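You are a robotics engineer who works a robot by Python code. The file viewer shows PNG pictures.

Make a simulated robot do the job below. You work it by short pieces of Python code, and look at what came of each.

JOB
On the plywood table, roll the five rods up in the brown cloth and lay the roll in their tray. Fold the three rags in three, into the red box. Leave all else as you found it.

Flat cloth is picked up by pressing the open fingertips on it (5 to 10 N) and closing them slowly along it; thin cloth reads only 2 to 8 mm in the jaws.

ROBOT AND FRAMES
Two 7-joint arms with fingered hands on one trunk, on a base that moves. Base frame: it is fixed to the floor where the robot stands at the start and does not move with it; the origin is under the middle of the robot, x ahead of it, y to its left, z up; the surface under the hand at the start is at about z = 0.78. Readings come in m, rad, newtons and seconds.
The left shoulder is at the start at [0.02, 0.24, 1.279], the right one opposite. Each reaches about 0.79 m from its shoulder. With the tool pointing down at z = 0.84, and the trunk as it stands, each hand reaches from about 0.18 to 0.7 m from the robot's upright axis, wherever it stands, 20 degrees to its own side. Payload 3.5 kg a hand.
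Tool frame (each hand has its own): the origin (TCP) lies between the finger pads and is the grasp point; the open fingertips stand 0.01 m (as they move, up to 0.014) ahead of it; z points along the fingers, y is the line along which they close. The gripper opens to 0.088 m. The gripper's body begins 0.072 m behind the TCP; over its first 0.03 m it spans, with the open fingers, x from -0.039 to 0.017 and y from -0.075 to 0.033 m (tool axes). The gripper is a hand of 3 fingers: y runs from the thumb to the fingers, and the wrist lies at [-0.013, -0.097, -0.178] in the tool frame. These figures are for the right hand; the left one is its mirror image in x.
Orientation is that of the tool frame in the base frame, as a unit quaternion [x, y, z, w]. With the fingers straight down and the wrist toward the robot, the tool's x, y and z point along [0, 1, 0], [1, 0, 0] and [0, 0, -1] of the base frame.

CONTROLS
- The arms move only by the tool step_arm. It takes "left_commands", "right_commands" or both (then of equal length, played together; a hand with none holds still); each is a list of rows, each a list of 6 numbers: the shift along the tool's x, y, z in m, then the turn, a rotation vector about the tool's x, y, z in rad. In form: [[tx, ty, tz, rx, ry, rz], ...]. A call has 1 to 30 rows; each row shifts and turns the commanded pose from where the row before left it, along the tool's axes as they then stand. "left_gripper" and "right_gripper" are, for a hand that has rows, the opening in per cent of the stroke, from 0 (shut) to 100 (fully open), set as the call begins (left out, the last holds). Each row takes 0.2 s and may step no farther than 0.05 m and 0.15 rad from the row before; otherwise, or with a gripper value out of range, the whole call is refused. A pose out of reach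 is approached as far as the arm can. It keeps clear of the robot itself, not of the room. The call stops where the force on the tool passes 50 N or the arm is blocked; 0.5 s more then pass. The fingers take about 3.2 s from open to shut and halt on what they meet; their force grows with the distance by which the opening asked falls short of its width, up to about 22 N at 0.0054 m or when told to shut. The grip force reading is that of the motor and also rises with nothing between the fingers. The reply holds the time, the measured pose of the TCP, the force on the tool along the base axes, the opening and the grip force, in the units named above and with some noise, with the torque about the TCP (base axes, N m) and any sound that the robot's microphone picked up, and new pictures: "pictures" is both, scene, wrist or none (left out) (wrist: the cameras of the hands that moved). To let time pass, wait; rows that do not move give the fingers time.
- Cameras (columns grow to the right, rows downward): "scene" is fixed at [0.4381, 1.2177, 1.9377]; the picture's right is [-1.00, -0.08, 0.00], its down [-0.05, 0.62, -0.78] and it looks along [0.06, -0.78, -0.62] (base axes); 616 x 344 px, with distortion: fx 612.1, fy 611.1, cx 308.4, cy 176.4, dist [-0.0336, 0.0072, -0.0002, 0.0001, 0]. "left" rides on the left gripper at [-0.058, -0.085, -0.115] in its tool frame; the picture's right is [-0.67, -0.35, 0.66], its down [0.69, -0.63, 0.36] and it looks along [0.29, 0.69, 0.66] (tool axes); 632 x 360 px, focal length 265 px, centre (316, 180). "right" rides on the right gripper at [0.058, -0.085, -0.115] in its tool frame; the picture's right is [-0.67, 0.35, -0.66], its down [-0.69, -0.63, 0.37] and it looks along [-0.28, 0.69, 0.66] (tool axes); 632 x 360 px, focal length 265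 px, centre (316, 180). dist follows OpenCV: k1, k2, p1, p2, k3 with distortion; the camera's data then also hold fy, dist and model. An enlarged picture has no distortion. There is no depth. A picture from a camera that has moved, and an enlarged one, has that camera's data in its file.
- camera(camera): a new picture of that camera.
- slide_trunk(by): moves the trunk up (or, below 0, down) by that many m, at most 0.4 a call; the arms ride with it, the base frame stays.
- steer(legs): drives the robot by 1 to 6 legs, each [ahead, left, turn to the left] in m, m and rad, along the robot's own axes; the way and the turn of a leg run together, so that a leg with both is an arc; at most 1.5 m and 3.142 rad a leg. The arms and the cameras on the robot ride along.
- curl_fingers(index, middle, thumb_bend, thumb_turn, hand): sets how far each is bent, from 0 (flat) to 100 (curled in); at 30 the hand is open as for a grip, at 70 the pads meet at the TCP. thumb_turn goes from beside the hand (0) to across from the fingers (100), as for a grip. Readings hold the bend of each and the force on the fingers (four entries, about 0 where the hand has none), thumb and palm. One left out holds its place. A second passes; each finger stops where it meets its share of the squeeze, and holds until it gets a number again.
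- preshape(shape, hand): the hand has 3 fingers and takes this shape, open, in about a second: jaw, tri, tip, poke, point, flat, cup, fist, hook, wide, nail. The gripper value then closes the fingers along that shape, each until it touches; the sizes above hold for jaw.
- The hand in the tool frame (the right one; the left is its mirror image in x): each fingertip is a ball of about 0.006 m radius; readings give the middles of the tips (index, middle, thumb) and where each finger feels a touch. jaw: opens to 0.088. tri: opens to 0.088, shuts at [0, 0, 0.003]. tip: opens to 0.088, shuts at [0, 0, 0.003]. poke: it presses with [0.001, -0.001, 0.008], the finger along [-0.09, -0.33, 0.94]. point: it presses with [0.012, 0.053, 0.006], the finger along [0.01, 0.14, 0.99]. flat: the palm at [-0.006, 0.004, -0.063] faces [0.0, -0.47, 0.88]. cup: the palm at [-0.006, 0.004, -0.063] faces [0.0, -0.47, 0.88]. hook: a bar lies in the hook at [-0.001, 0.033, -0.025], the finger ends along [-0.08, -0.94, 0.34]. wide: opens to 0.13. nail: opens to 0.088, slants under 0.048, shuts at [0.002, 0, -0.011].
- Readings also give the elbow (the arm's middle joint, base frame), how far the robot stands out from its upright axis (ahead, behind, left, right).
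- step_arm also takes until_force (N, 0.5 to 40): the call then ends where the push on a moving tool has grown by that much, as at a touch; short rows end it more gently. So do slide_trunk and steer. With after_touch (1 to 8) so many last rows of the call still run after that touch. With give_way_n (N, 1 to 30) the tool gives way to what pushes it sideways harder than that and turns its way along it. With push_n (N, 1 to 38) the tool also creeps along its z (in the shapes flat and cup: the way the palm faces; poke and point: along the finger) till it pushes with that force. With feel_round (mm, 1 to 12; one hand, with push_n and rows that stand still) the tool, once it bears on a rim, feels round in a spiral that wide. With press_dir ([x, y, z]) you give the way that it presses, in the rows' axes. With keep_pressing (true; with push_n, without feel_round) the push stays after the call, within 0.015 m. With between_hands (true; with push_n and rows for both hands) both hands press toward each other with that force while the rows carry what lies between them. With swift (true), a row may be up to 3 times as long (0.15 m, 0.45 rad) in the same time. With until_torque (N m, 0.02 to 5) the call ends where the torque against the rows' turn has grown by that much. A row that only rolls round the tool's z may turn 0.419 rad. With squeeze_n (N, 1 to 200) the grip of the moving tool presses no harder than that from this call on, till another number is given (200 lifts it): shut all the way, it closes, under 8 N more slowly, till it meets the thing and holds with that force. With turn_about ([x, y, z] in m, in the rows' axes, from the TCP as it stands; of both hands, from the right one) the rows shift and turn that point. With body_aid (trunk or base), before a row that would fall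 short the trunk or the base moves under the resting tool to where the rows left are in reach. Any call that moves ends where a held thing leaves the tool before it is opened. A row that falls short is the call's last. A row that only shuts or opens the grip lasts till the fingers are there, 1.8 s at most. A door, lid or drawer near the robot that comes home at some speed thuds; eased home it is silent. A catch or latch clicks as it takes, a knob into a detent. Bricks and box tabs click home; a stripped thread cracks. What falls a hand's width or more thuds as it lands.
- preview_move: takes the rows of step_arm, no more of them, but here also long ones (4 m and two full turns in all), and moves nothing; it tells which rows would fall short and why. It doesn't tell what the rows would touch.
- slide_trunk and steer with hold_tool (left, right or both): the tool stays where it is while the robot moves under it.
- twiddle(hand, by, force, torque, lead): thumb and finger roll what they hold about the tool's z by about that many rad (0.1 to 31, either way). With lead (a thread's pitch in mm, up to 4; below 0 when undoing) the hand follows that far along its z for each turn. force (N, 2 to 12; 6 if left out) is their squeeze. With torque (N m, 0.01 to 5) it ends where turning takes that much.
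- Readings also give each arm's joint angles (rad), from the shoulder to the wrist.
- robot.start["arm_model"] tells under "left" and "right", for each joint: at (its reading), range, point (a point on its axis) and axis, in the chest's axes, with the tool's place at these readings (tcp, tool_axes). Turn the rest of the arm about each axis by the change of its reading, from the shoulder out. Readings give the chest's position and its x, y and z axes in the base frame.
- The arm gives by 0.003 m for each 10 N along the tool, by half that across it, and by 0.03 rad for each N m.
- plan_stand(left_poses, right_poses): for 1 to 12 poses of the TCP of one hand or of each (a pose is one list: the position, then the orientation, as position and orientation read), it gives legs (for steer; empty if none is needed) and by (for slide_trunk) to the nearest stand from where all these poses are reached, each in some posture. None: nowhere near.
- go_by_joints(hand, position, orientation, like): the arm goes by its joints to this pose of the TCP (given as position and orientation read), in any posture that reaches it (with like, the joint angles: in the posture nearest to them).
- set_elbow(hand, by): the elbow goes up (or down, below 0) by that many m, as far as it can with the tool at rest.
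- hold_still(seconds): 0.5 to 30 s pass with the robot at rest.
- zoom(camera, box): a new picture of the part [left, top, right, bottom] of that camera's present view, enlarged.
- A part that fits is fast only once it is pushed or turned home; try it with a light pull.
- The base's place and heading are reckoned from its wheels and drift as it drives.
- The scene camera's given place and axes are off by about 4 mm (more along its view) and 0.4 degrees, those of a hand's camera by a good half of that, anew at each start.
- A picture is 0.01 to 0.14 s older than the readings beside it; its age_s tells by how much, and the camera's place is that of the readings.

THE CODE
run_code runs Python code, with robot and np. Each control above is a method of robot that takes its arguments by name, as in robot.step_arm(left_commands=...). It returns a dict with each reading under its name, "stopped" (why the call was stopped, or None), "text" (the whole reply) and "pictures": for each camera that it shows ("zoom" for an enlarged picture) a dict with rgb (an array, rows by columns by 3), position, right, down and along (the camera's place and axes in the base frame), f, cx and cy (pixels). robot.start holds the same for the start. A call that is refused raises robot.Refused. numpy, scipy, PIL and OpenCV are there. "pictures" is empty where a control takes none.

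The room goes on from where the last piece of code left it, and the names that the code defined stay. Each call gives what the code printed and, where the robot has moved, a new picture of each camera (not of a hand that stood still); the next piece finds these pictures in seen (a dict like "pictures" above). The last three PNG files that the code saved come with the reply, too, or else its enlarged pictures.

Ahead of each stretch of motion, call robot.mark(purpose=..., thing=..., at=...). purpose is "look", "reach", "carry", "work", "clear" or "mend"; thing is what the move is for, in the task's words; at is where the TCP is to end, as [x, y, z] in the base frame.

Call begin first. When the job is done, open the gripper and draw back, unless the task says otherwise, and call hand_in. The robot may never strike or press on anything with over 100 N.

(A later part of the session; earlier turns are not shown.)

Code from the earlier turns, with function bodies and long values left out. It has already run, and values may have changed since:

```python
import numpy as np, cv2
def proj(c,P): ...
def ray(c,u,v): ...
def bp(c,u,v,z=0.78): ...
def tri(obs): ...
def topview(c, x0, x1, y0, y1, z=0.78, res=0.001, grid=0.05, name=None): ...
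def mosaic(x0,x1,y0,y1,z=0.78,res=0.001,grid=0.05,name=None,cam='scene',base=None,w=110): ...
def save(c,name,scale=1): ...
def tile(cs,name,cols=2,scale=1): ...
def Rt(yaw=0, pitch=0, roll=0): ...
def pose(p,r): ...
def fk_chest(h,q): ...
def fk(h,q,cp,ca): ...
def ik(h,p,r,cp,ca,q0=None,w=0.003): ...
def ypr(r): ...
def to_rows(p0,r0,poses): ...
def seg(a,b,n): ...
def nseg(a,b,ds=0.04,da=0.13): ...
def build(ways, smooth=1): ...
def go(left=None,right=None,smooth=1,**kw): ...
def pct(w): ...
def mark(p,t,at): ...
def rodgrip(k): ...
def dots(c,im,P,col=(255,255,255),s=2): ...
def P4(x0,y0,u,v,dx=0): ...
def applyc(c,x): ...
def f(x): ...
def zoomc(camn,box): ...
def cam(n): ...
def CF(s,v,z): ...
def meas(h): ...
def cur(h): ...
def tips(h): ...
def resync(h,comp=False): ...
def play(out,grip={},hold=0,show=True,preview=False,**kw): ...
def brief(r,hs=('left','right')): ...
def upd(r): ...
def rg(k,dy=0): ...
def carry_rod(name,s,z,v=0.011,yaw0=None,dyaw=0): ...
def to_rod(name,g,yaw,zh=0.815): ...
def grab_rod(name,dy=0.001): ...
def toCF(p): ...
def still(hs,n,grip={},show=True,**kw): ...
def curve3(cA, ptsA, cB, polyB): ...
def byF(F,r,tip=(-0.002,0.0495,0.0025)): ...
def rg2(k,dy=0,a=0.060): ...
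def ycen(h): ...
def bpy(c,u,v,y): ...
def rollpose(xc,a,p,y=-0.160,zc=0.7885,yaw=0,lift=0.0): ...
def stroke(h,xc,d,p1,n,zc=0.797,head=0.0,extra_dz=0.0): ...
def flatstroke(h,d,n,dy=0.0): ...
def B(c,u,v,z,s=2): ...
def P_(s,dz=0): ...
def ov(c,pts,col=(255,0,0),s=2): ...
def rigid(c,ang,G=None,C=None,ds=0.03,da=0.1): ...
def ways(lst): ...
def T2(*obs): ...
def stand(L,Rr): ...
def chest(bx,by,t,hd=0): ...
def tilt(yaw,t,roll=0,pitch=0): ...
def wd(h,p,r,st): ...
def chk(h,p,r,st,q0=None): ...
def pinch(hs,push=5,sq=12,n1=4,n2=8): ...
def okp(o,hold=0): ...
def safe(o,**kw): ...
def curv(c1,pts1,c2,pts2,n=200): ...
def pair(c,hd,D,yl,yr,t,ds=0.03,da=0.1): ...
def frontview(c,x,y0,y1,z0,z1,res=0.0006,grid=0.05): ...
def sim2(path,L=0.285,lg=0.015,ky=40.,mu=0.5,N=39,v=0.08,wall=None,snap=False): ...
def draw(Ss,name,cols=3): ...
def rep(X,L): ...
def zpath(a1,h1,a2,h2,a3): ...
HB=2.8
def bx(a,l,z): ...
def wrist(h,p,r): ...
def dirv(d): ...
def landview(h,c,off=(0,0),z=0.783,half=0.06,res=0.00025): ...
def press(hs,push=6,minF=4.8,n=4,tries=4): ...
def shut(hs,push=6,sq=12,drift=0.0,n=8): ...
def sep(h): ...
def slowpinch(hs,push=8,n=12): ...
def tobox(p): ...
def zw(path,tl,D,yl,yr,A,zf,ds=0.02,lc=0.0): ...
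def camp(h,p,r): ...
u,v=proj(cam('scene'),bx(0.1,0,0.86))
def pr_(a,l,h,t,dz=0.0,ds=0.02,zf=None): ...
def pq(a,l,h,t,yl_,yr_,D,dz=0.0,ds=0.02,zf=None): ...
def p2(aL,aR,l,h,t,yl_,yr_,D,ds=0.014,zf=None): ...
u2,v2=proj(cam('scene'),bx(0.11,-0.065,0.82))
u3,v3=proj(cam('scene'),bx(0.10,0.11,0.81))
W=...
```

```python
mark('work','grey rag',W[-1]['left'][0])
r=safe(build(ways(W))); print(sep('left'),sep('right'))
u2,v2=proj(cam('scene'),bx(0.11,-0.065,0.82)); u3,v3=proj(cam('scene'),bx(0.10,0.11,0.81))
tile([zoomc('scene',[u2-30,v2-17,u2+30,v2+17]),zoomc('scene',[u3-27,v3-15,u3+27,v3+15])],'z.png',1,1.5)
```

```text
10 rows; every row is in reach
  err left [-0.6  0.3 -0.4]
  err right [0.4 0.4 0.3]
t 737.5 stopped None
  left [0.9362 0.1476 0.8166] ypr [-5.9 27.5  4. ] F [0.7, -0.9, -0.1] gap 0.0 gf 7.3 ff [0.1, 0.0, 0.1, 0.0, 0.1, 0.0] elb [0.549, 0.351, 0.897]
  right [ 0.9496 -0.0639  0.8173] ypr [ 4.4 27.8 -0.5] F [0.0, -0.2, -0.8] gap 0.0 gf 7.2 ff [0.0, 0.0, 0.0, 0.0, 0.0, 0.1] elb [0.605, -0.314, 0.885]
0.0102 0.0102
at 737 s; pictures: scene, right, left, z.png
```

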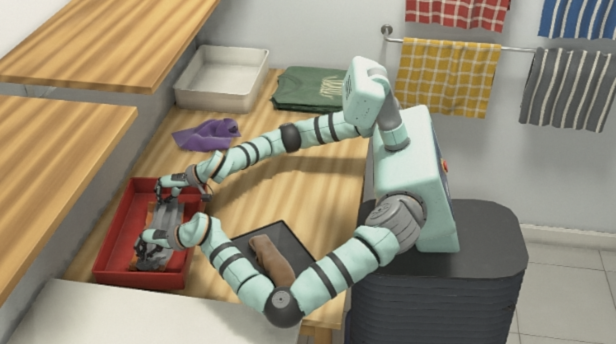

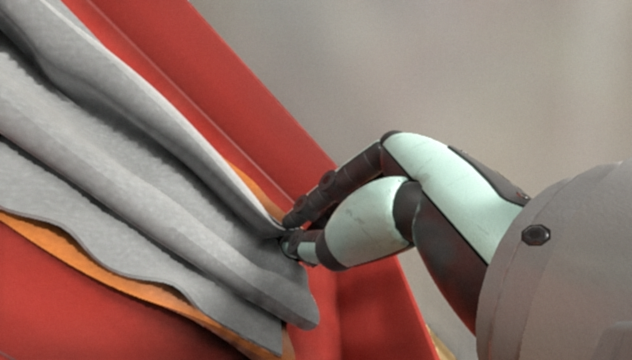

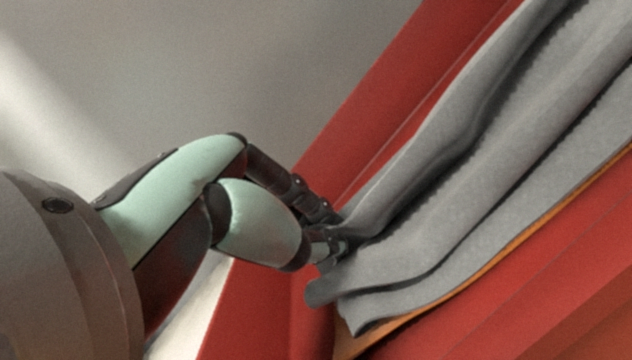

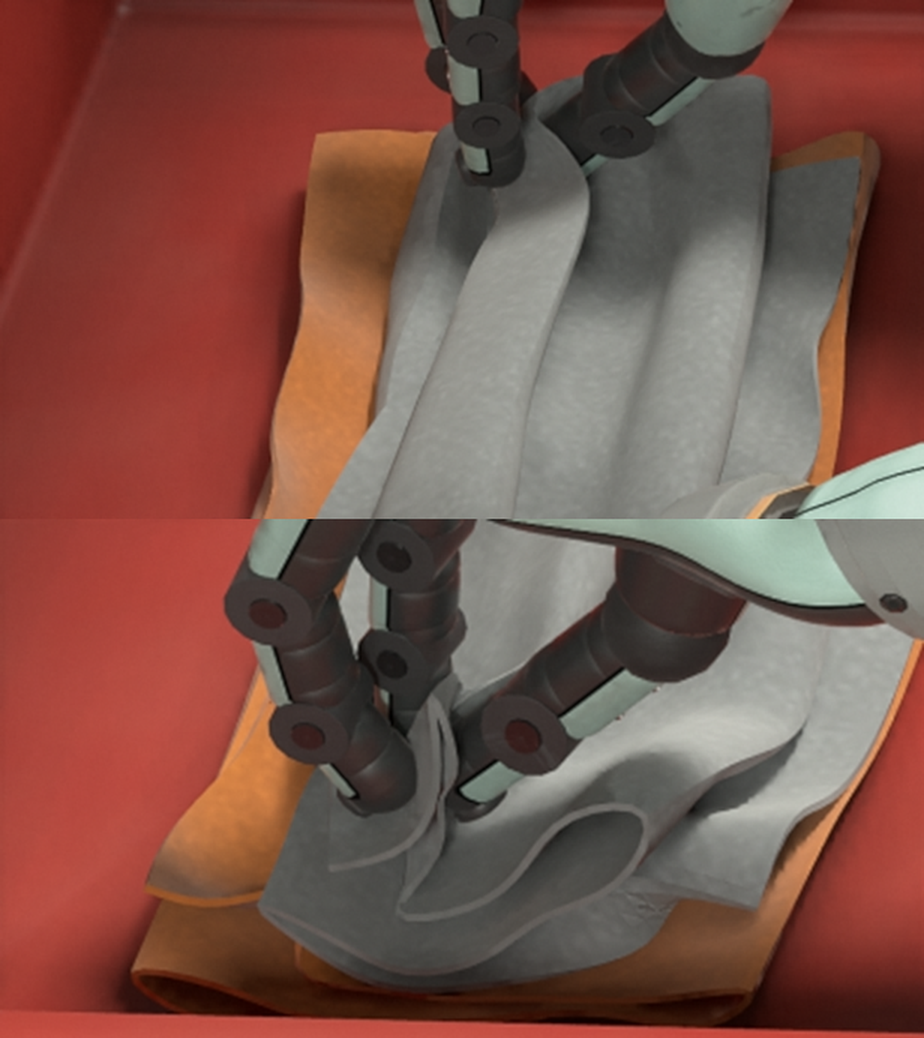

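```python
W=[p2(0.110,0.112,-0.003,0.021,22,-8,1,0.212,0.002)]; 
o=build(ways([{h:(w[h][0],w[h][1],0.02,0.02) for h in w} for w in W]))
mark('clear','grey rag',W[-1]['left'][0])
r=safe(o,grip={'left':pct(0.036),'right':pct(0.036)},hold=2)
W=[p2(0.104,0.106,-0.003,0.06,20,-10,4,0.215,0.014)]
r=safe(build(ways(W)))
u2,v2=proj(cam('scene'),bx(0.11,-0.065,0.82)); u3,v3=proj(cam('scene'),bx(0.10,0.11,0.81))
tile([zoomc('scene',[u2-30,v2-17,u2+30,v2+17]),zoomc('scene',[u3-27,v3-15,u3+27,v3+15])],'z.png',1,1.5)
```

```text
6 rows; every row is in reach
  err left [-0.3 -0.3 -0.3]
  err right [ 0.8  0.9 -0.1]
t 739.4 stopped None
  left [0.9345 0.1469 0.8177] ypr [-5.3 21.6  3.2] F [-0.17, 0.01, -0.17] gap 0.0342 gf 0.1 ff [0.0, 0.1, 0.0, 0.0, 0.0, 0.1] elb [0.557, 0.346, 0.909]
  right [ 0.948  -0.0635  0.8179] ypr [ 4.4 22.1 -0.3] F [0.83, 0.04, -0.02] gap 0.0355 gf 0.1 ff [0.1, 0.1, 0.1, 0.0, 0.0, 0.0] elb [0.609, -0.306, 0.895]
3 rows; every row is in reach
  err left [ 0.2 -0.7 -0.3]
  err right [ 0.9  1.  -0.2]
t 740.6 stopped None
  left [0.929  0.1478 0.8567] ypr [-7.4 19.4  3.5] F [-0.2, -0.6, -0.8] gap 0.0342 gf 0.0 ff [0.0, 0.0, 0.0, 0.0, 0.0, 0.0] elb [0.561, 0.351, 0.936]
  right [ 0.9422 -0.0652  0.8568] ypr [ 7.3 19.8 -1.1] F [1.1, -1.1, -1.5] gap 0.0355 gf 0.0 ff [0.1, 0.0, 0.0, 0.0, 0.0, 0.0] elb [0.616, -0.311, 0.918]
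at 741 s; pictures: scene, right, left, z.png
```

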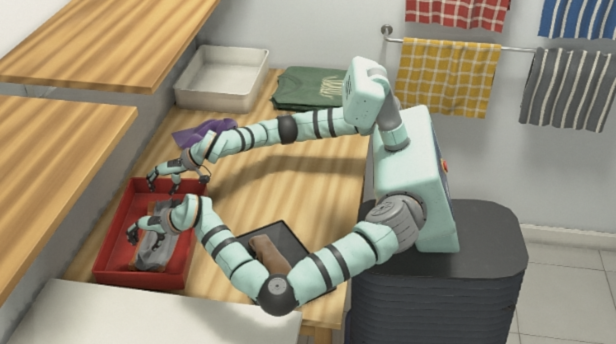

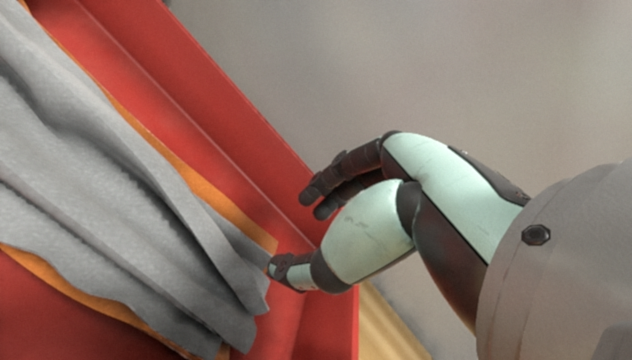

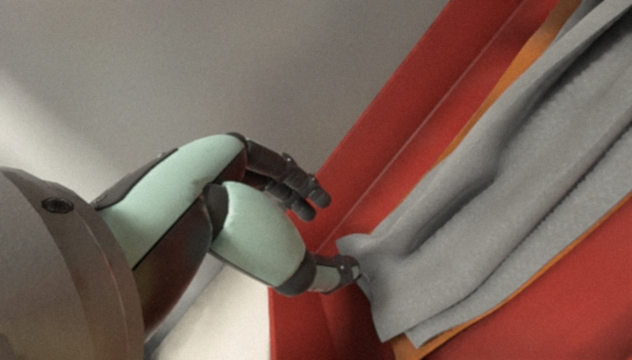

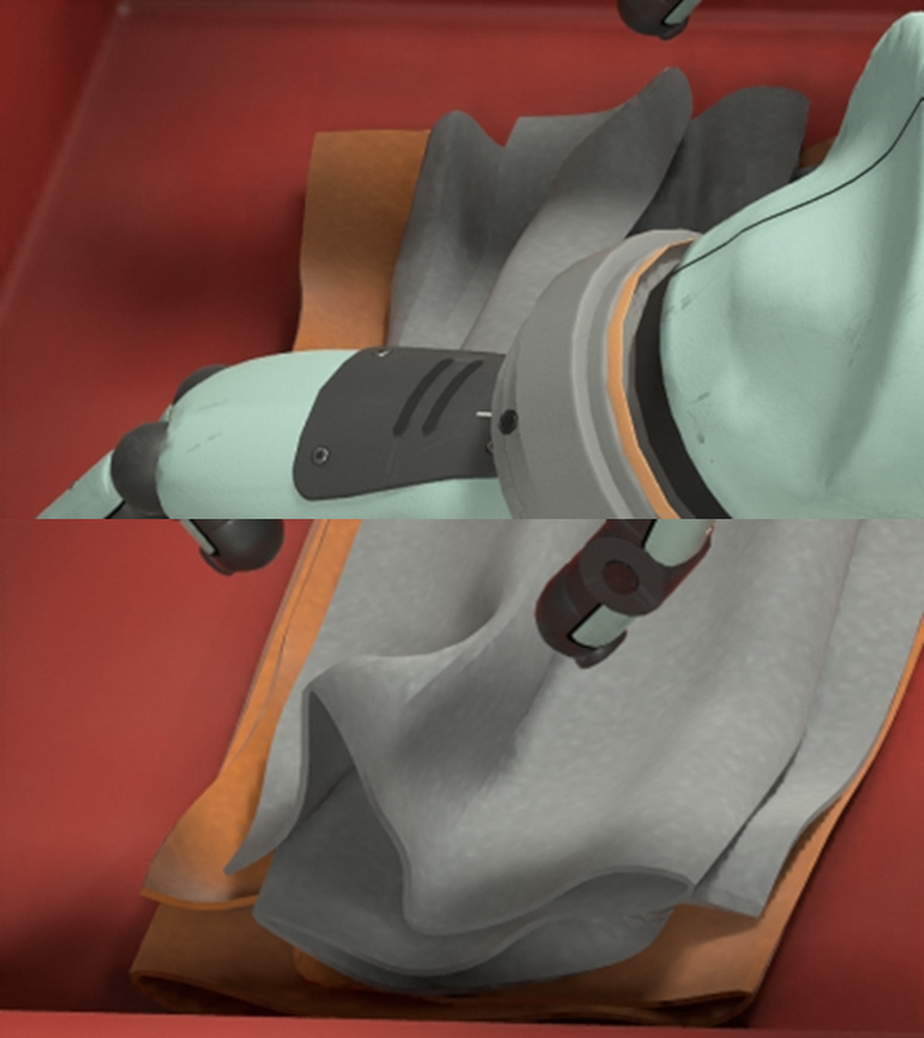

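```python
cl=cam('left');cr=cam('right');cs=cam('scene')
zs=zoomc('scene',[u-55,v-35,u+55,v+60])
za=zoomc('right',[150,180,330,360]); zb=zoomc('left',[310,170,490,355])
zsr=zoomc('scene',[u2-30,v2-17,u2+30,v2+17]); zsl=zoomc('scene',[u3-27,v3-15,u3+27,v3+15])
tile([za,zb,zs],'z.png',2)
print('L ridge',[tobox(bpy(zsl,312/1.5,(690-519)/1.5,y)) for y in (0.165,0.17)],'corner',tobox(bp(zsl,228/1.5,(872-519)/1.5,0.805)))
print('R ridge',[tobox(bpy(zsr,672/1.5,68/1.5,y)) for y in (-0.075,-0.08)],'corner',tobox(bp(zsr,517/1.5,118/1.5,0.803)))
```

```text
L ridge [array([0.117, 0.12 , 0.84 ]), array([0.115, 0.126, 0.845])] corner [0.134 0.125 0.805]
R ridge [array([ 0.084, -0.118,  0.822]), array([ 0.085, -0.123,  0.818])] corner [ 0.117 -0.125  0.803]
at 741 s; pictures: z.png
```

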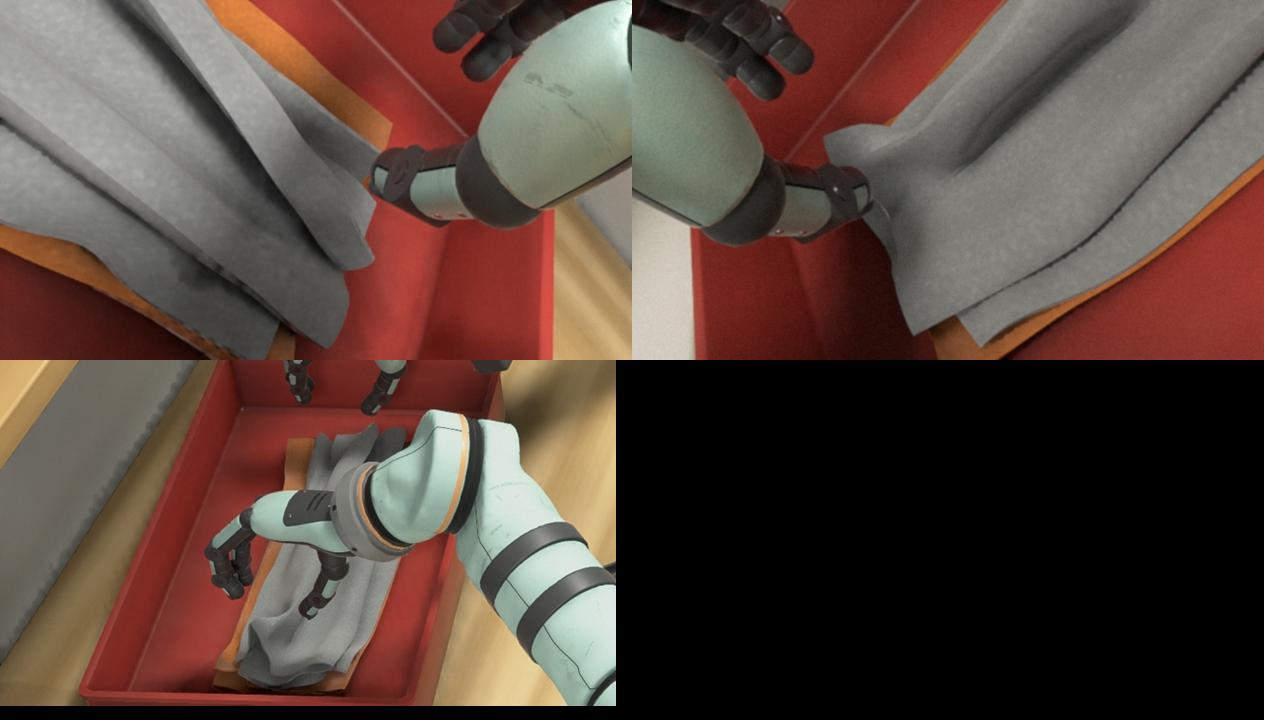

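```python
rL=Rt(HB-4,2); rR=Rt(HB,2)
pL=bx(0.110,0.104,0.808); pR=bx(0.090,-0.106,0.808)
mark('work','grey rag',pL)
r=safe(build({'left':[(pL+[0,0,0.03],rL,0.012,0.08),(pL,rL,0.01)],'right':[(pR+[0,0,0.03],rR,0.012,0.08),(pR,rR,0.01)]}),grip={'left':pct(0.028),'right':pct(0.026)})
r=press(['left','right'],push=4,minF=2.5,n=3,tries=3)
tile([zoomc('scene',[u2-30,v2-17,u2+30,v2+17]),zoomc('scene',[u3-27,v3-15,u3+27,v3+15]),zoomc('right',[212,160,392,310]),zoomc('left',[240,160,420,310])],'z.png',2)
```

```text
8 rows; every row is in reach
  err left [ 0.  -0.   0.5]
  err right [1.4 0.6 0.2]
t 742.7 stopped None
  left [0.9348 0.1482 0.8085] ypr [-1.5  2.  -0.1] F [0.7, -0.8, 0.5] gap 0.0294 gf 0.0 ff [0.0, 0.0, 0.0, 0.1, 0.1, 0.1] elb [0.586, 0.312, 0.938]
  right [ 0.9265 -0.0619  0.8082] ypr [ 2.7  2.1 -0. ] F [-0.2, -0.9, -0.4] gap 0.0256 gf 0.1 ff [0.1, 0.0, 0.1, 0.1, 0.1, 0.0] elb [0.617, -0.274, 0.921]
  press 0 [0.8054, 0.8037] [1.04, 1.33] [[0.0, 0.0, 0.1, 0.0, 0.1, 0.1], [0.0, 0.1, 0.0, 0.1, 0.0, 0.1]]
  press 1 [0.8038, 0.8024] [1.59, 1.8] [[0.1, 0.0, 0.1, 0.1, 0.0, 0.1], [0.0, 0.0, 0.0, 0.0, 0.1, 0.0]]
  press 2 [0.8021, 0.8012] [2.02, 1.46] [[0.0, 0.0, 0.0, 0.0, 0.0, 0.0], [0.0, 0.0, 0.0, 0.1, 0.1, 0.0]]
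at 746 s; pictures: scene, right, left, z.png
```

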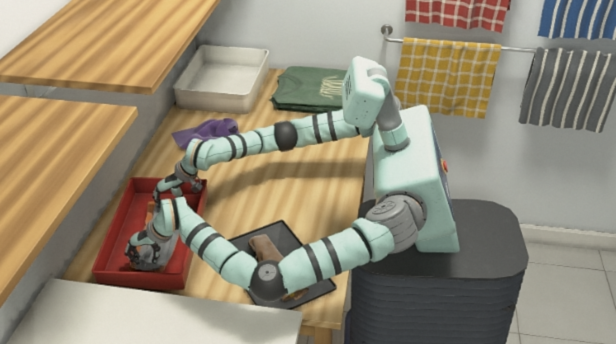

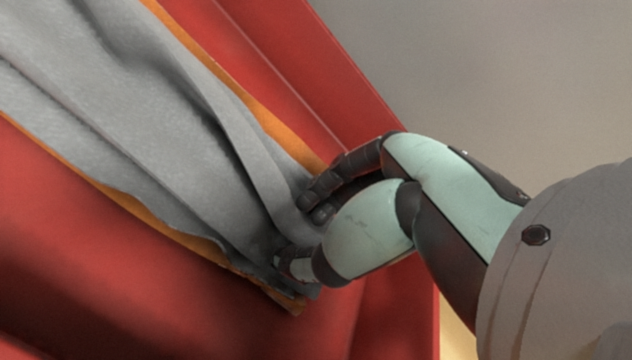

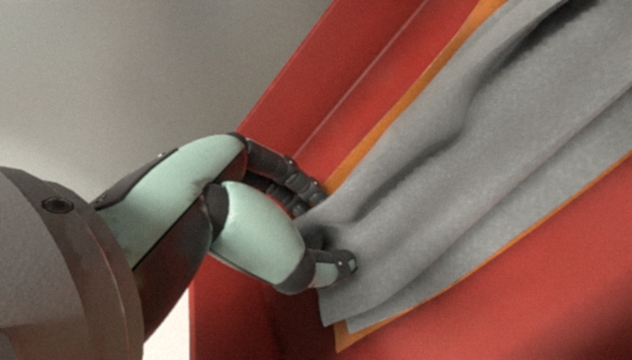

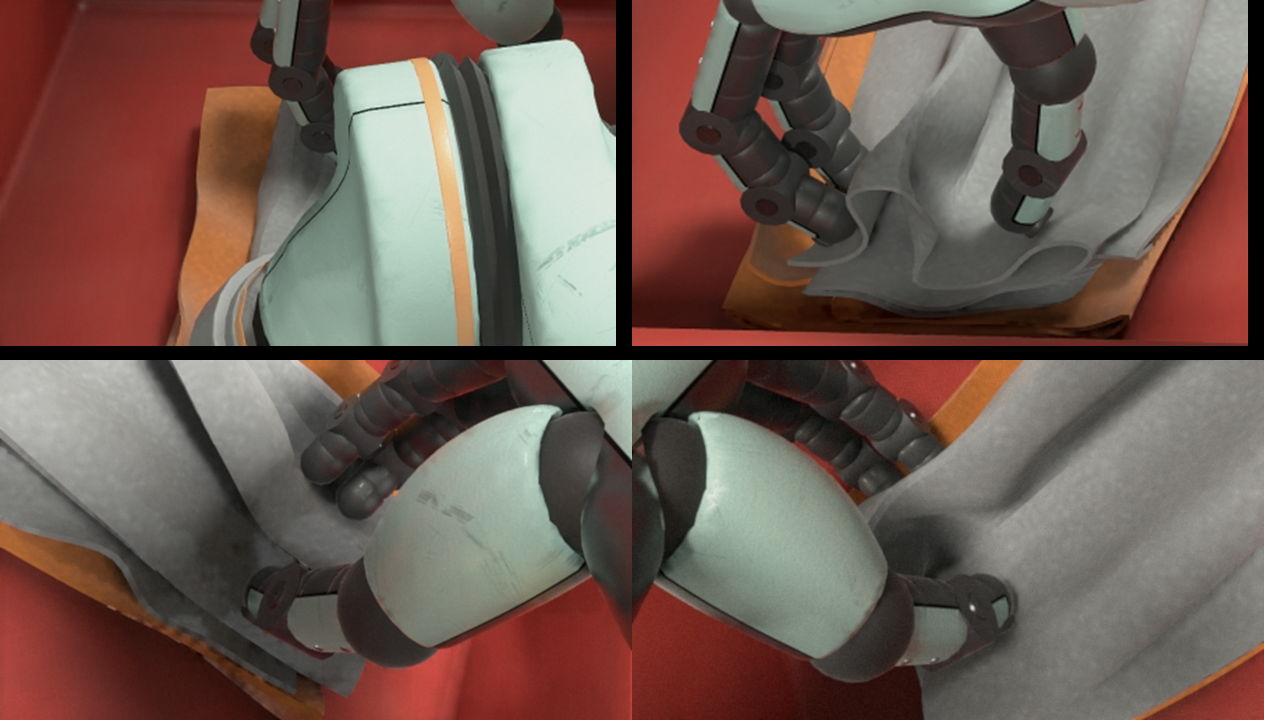

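```python
mark('work','grey rag',meas('left')[0])
r=still(['left','right'],3,push_n=5)
r=upd(robot.step_arm(left_commands=[[0,-0.0016,0,0,0,0]]*4+[[0.]*6]*2,right_commands=[[0,0.0016,0,0,0,0]]*4+[[0.]*6]*2,left_gripper=pct(0.053),right_gripper=pct(0.05),push_n=4)); brief(r); resync('left',True); resync('right',True)
p0,p1=meas('left')[0],meas('right')[0]
mark('clear','grey rag',p0+[0,0,0.05])
r=safe(build({'left':[(p0+[0,0,0.02],rL,0.01),(p0+[-0.01,0.0,0.06],tilt(-10,6),0.02)],'right':[(p1+[0,0,0.02],rR,0.01),(p1+[-0.01,-0.005,0.06],tilt(10,6),0.02)]}))
tile([zoomc('right',[100,150,340,360]),zoomc('left',[300,150,540,360]),zoomc('scene',[u-55,v-35,u+55,v+60]),zoomc('scene',[u3-27,v3-15,u3+27,v3+15])],'z.png',2)
```

```text
t 746.5 stopped None
  left [0.9349 0.1478 0.8002] ypr [-1.5  1.9  0. ] F [0.48, -0.25, 2.23] gap 0.0291 gf 0.1 ff [0.0, 0.0, 0.0, 0.1, 0.1, 0.0] elb [0.585, 0.311, 0.934]
  right [ 0.9266 -0.0618  0.8004] ypr [ 2.7  2.1 -0. ] F [-0.25, -1.18, 4.11] gap 0.0266 gf 0.1 ff [0.0, 0.1, 0.0, 0.1, 0.0, 0.0] elb [0.616, -0.273, 0.918]
t 748.3 stopped None
  left [0.9281 0.1483 0.7983] ypr [-1.5  1.8 -0.1] F [2.25, -2.14, 2.7] gap 0.0534 gf 0.0 ff [0.1, 0.0, 0.0, 0.0, 0.0, 0.0] elb [0.582, 0.316, 0.932]
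  right [ 0.9329 -0.0614  0.799 ] ypr [ 2.7  2.3 -0.1] F [0.45, 0.09, 3.49] gap 0.037 gf 1.2 ff [0.0, 0.1, 0.0, 0.0, 0.0, 0.1] elb [0.616, -0.268, 0.921]
6 rows; every row is in reach
  err left [ 0.8 -0.7 -0.5]
  err right [ 0.2 -0.3 -0.5]
t 750.2 stopped None
  left [0.9189 0.1476 0.8578] ypr [-10.1   6.    1.3] F [1.2, 0.9, -0.3] gap 0.0539 gf 0.1 ff [0.1, 0.0, 0.0, 0.0, 0.0, 0.0] elb [0.575, 0.335, 0.952]
  right [ 0.9231 -0.0667  0.8585] ypr [10.   5.6 -0.8] F [0.2, -0.3, -0.9] gap 0.0492 gf 0.0 ff [0.0, 0.1, 0.0, 0.0, 0.0, 0.0] elb [0.62, -0.293, 0.933]
at 750 s; pictures: scene, right, left, z.png
```

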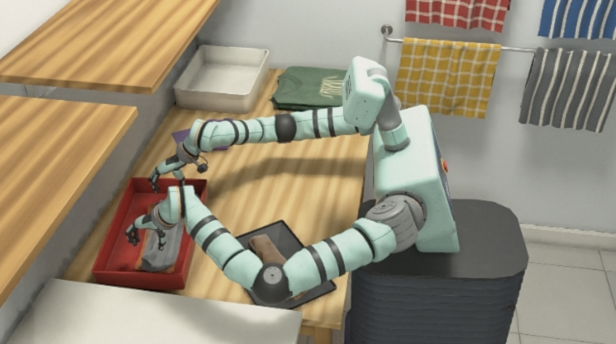

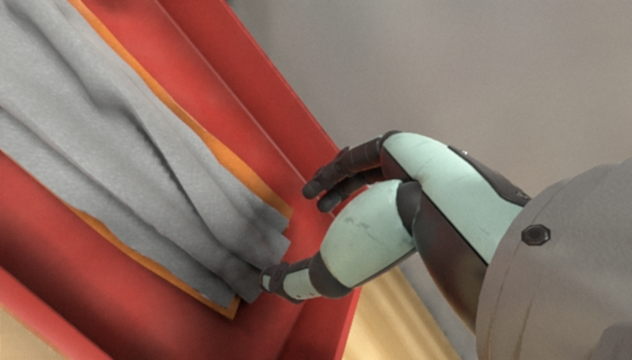

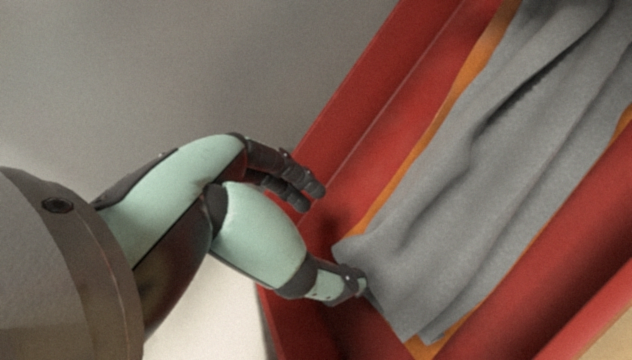

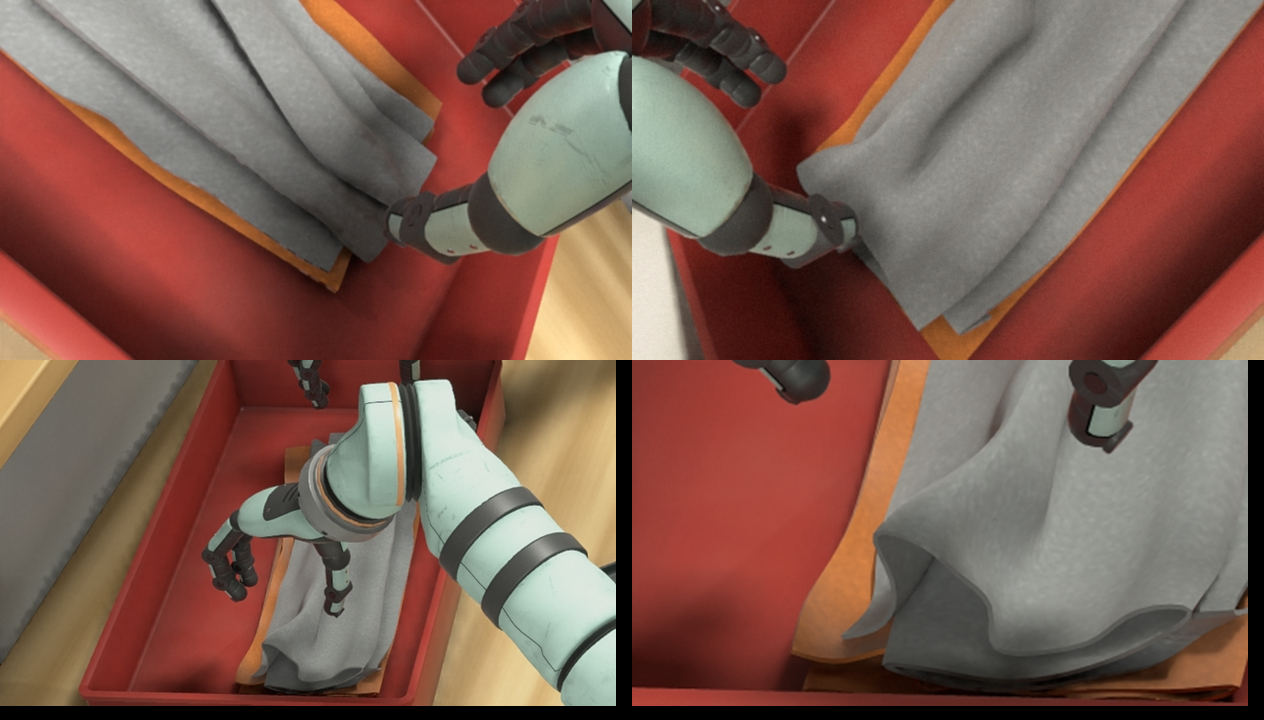

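```python
p0,p1=meas('left')[0],meas('right')[0]
o=build({'left':[(p0+[-0.06,-0.02,0.06],tilt(-20,8),0.035),(np.array([0.76,0.0,0.95]),tilt(-35,8),0.035),(np.array([0.71,-0.12,0.94]),tilt(-40,5),0.035)],
         'right':[(p1+[-0.04,-0.05,0.05],tilt(15,8),0.035),(np.array([0.81,-0.27,0.915]),tilt(20,6),0.04),(np.array([0.785,-0.43,0.89]),tilt(10,6),0.035)]})
mark('reach','purple rag',[0.785,-0.43,0.89])
r=safe(o,grip={'left':pct(0.038),'right':pct(0.038)})
cl=cam('left');cr=cam('right');cs=cam('scene')
tile([cl,cr],'lr.png',1,2)
mosaic(0.80,1.08,-0.22,0.25,0.805,0.0005,0.02,'m.png')
```

```text
13 rows; every row is in reach
  err left [ 1.  -2.3 -1.9]
  err right [ 0.2 -1.1 -1.3]
t 753.9 stopped None
  left [ 0.711  -0.1223  0.9381] ypr [-39.9   3.7   3.3] F [0.1, -2.0, -0.5] gap 0.0367 gf 0.1 ff [0.1, 0.1, 0.0, 0.0, 0.0, 0.1] elb [0.618, 0.223, 1.024]
  right [ 0.7852 -0.4311  0.8887] ypr [10.4  5.6 -0.8] F [1.2, -0.6, -0.8] gap 0.039 gf 0.0 ff [0.0, 0.1, 0.1, 0.0, 0.0, 0.1] elb [0.444, -0.561, 0.915]
at 754 s; pictures: scene, right, left, lr.png, m.png
```

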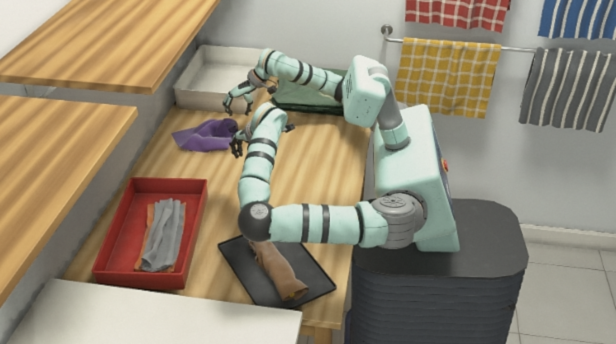

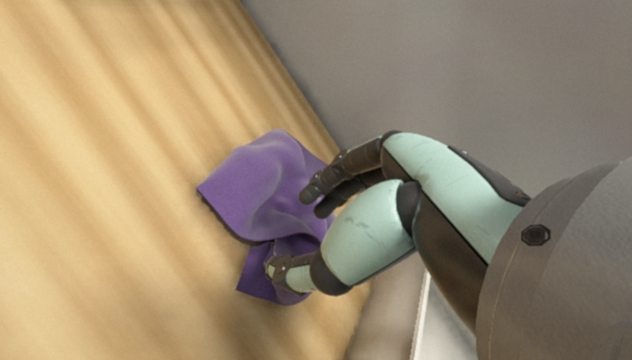

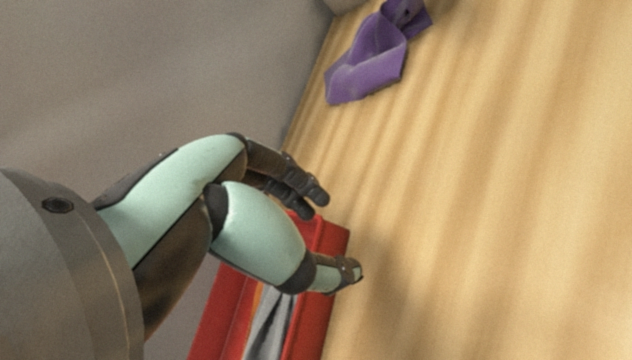

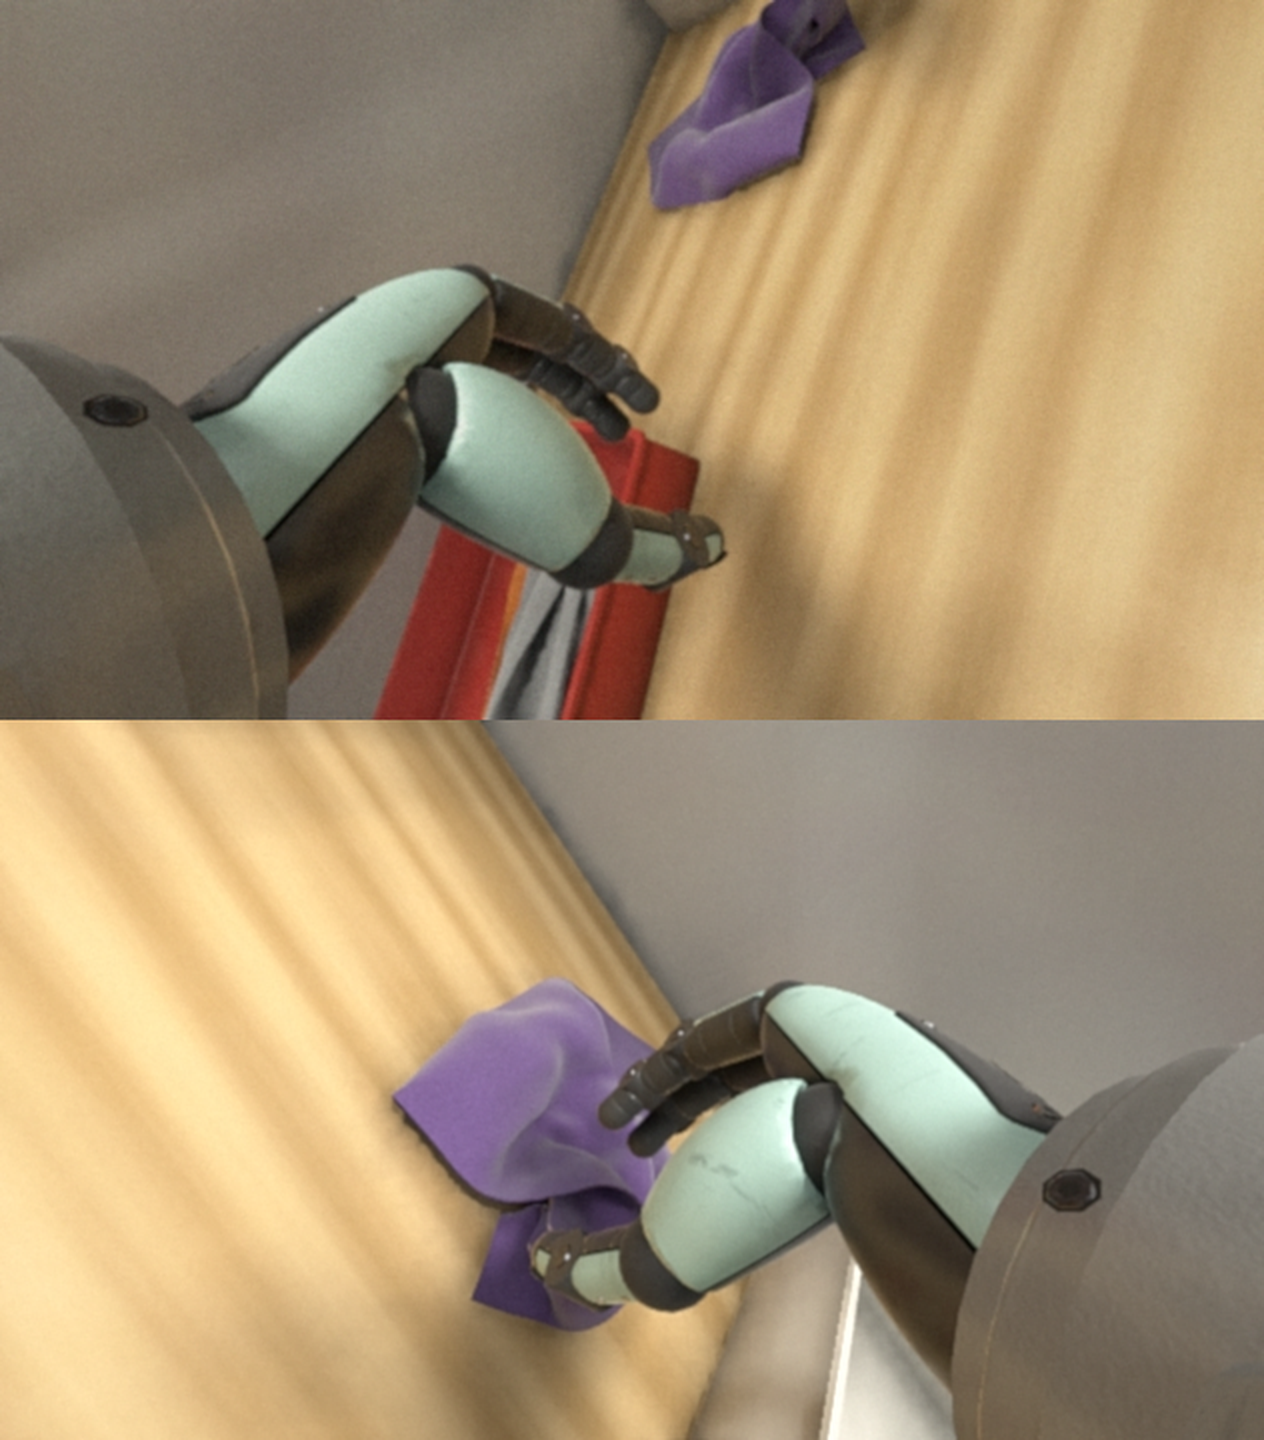

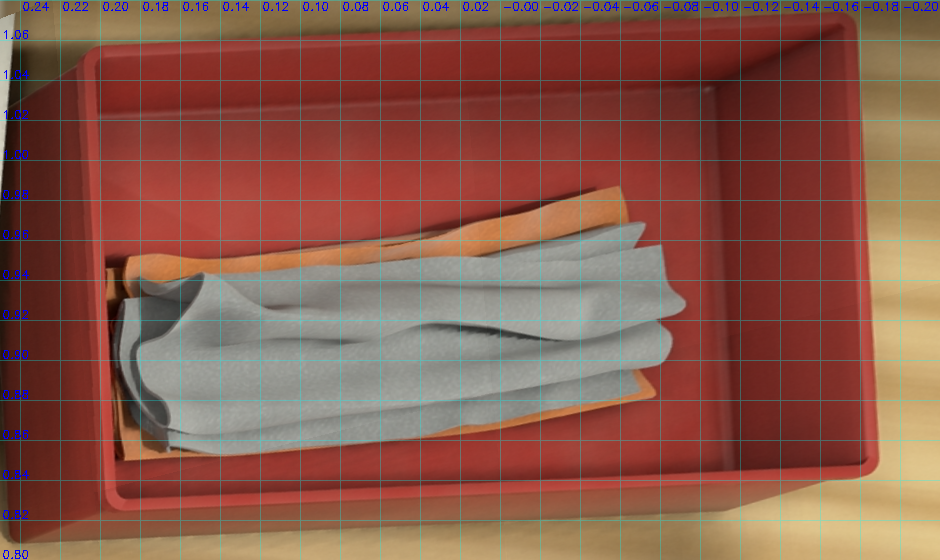

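```python
us,vs=proj(cs,np.array([0.90,-0.44,0.79]))
p1_=zoomc('right',[180,120,360,315]); p2_=zoomc('left',[310,0,450,110]); p3_=zoomc('scene',[us-42,vs-24,us+42,vs+24]); p4_=zoomc('right',[185,165,275,250]); p5_=zoomc('right',[225,230,330,312]); p6_=zoomc('left',[370,0,445,50])
tile([p1_,p2_,p3_,p4_,p5_,p6_],'z.png',2)
```

```text
at 754 s; pictures: z.png
```

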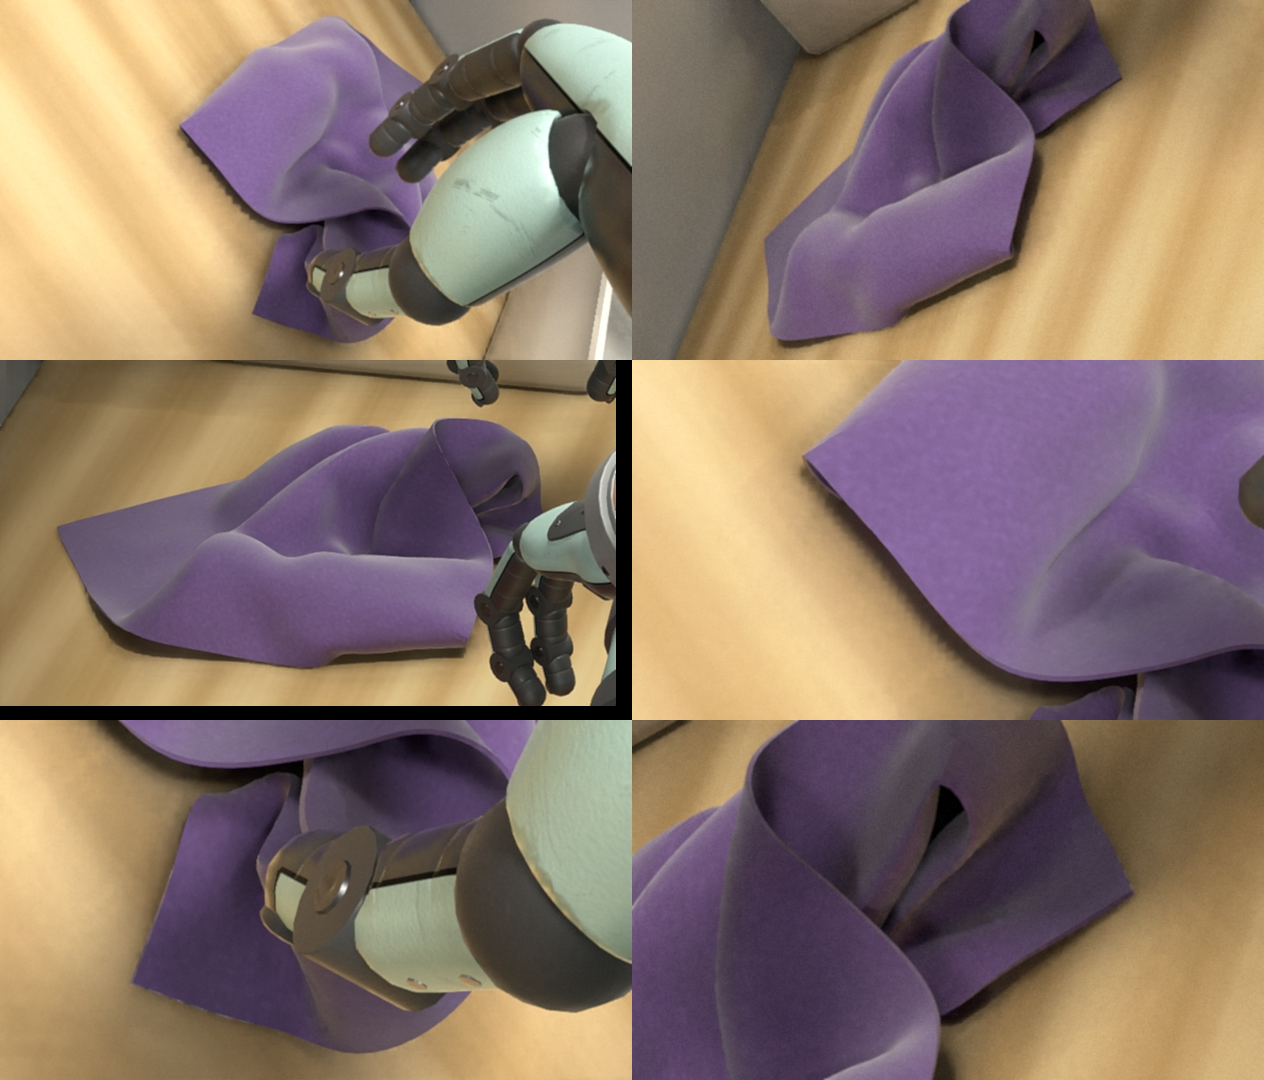

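```python
print(tri([(p5_,133,263),(p6_,500,172)]), tri([(p4_,172,98),(p2_,380,255)]))
a=topview(cr,0.76,0.88,-0.54,-0.40,0.783,0.00025,0.02); 
b=topview(p6_,0.76,0.88,-0.54,-0.40,0.783,0.00025,0.02)
tile([a,b],'t.png',2)
```

```text
(array([ 0.7906, -0.4576,  0.7756]), [np.float64(0.0), np.float64(0.0)]) (array([ 0.8192, -0.3689,  0.7838]), [np.float64(0.0005), np.float64(0.0005)])
at 754 s; pictures: t.png
```

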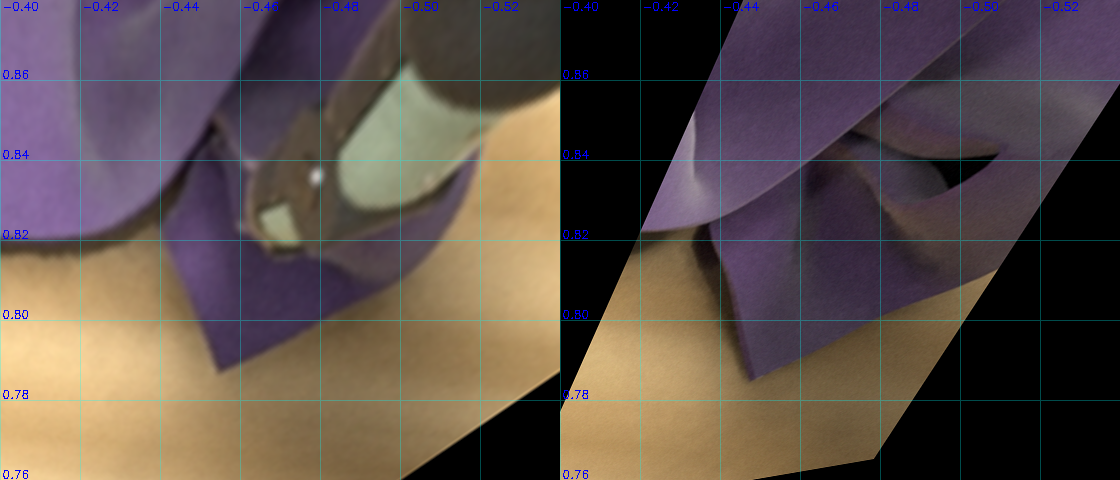

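```python
rR=Rt(45,0); pR=np.array([0.8045,-0.463,0.7915])
mark('reach','purple rag',pR)
r=safe(build({'right':[(pR+[-0.006,0.003,0.04],rR,0.02),(pR,rR,0.01)]}),grip={'right':pct(0.004)})
r=press(['right'],push=6,minF=4.2,n=3)
z0=zoomc('right',[212,160,392,310])
d=cur('right')[1].inv().apply([-0.115,0.03,0]); d[2]=0
mark('work','purple rag',pR+[-0.115,0.03,0])
r=upd(robot.step_arm(right_commands=[[*(d/9),0,0,0]]*9,push_n=5)); resync('right',True); brief(r,['right'])
cl=cam('left');cr=cam('right');cs=cam('scene')
us,vs=proj(cs,np.array([0.82,-0.43,0.79]))
tile([z0,zoomc('right',[150,110,400,330]),zoomc('left',[330,0,540,120]),zoomc('scene',[us-55,vs-30,us+55,vs+30])],'z.png',2)
```

```text
10 rows; every row is in reach
  err right [0.  0.  0.2]
t 756.4 stopped None
  right [ 0.8045 -0.463   0.7917] ypr [45.1  0.2  0.3] F [0.7, 0.0, 5.3] gap 0.0053 gf 6.1 ff [0.0, 0.0, 0.0, 0.0, 0.1, 0.0] elb [0.473, -0.528, 0.871]
  press 0 [0.7917] [5.76] [[0.0, 0.0, 0.0, 0.0, 0.1, 0.0]]
t 759.7 stopped None
  right [ 0.6893 -0.4336  0.7918] ypr [45.   0.3  0.2] F [1.8, -1.1, 4.5] gap 0.0016 gf 0.4 ff [0.0, 0.0, 0.0, 0.1, 0.0, 0.0] elb [0.367, -0.571, 0.863]
at 760 s; pictures: scene, right, z.png
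```

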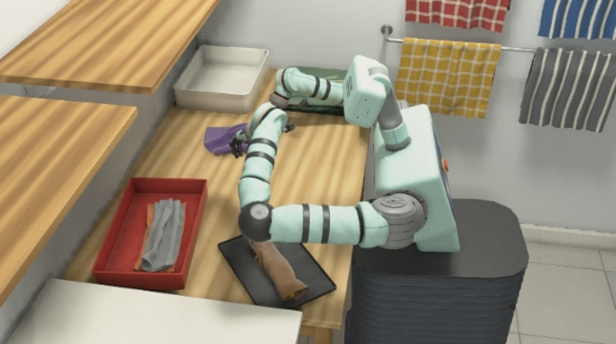

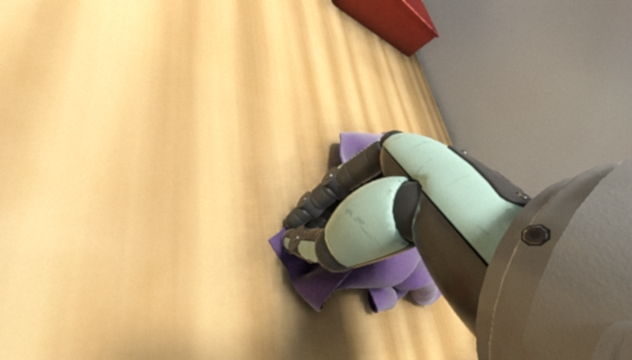

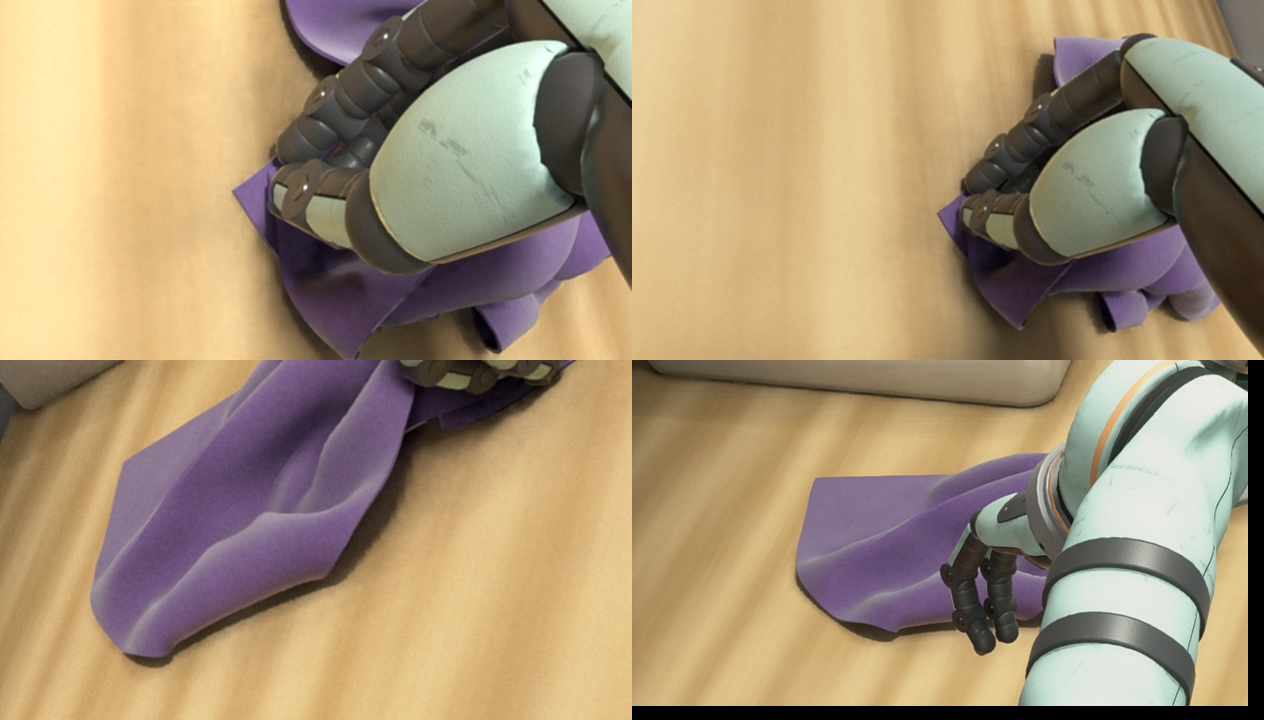

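```python
p=meas('right')[0]
mark('reach','purple rag',p+[0,0,0.04])
r=safe(build({'right':[(p+[0,0,0.018],rR,0.009),(p+[0.002,-0.004,0.045],Rt(70,1),0.012,0.1)]}),grip={'right':pct(0.004)})
still('right',1,grip={'right':pct(0.032)})
cl=cam('left');cr=cam('right');cs=cam('scene')
tile([zoomc('right',[190,170,430,350]),zoomc('left',[400,0,540,80])],'z.png',1,2)
a=topview(cr,0.64,0.82,-0.52,-0.32,0.783,0.0003,0.02,'t.png')
```

```text
8 rows; every row is in reach
  err right [ -1.6   3.  -25.6]
t 761.0 stopped stopped in row 4 (right hand): the held thing left the tool; the commanded pose is now the measured one
  right [ 0.6897 -0.4346  0.8112] ypr [46.5 -0.3  0.1] F [-0.7, -0.6, -0.7] gap 0.0043 gf 0.1 ff [0.0, 0.1, 0.0, 0.0, 0.0, 0.1] elb [0.372, -0.576, 0.88]
  >> stopped in row 4 (right hand): the held thing left the tool; the commanded pose is now the measured one
t 761.9 stopped None
  right [ 0.6898 -0.4345  0.8114] ypr [46.5 -0.1  0.1] F [0.02, -0.14, -0.48] gap 0.0319 gf 0.0 ff [0.0, 0.0, 0.0, 0.0, 0.1, 0.1] elb [0.372, -0.576, 0.88]
at 762 s; pictures: scene, right, z.png, t.png
```

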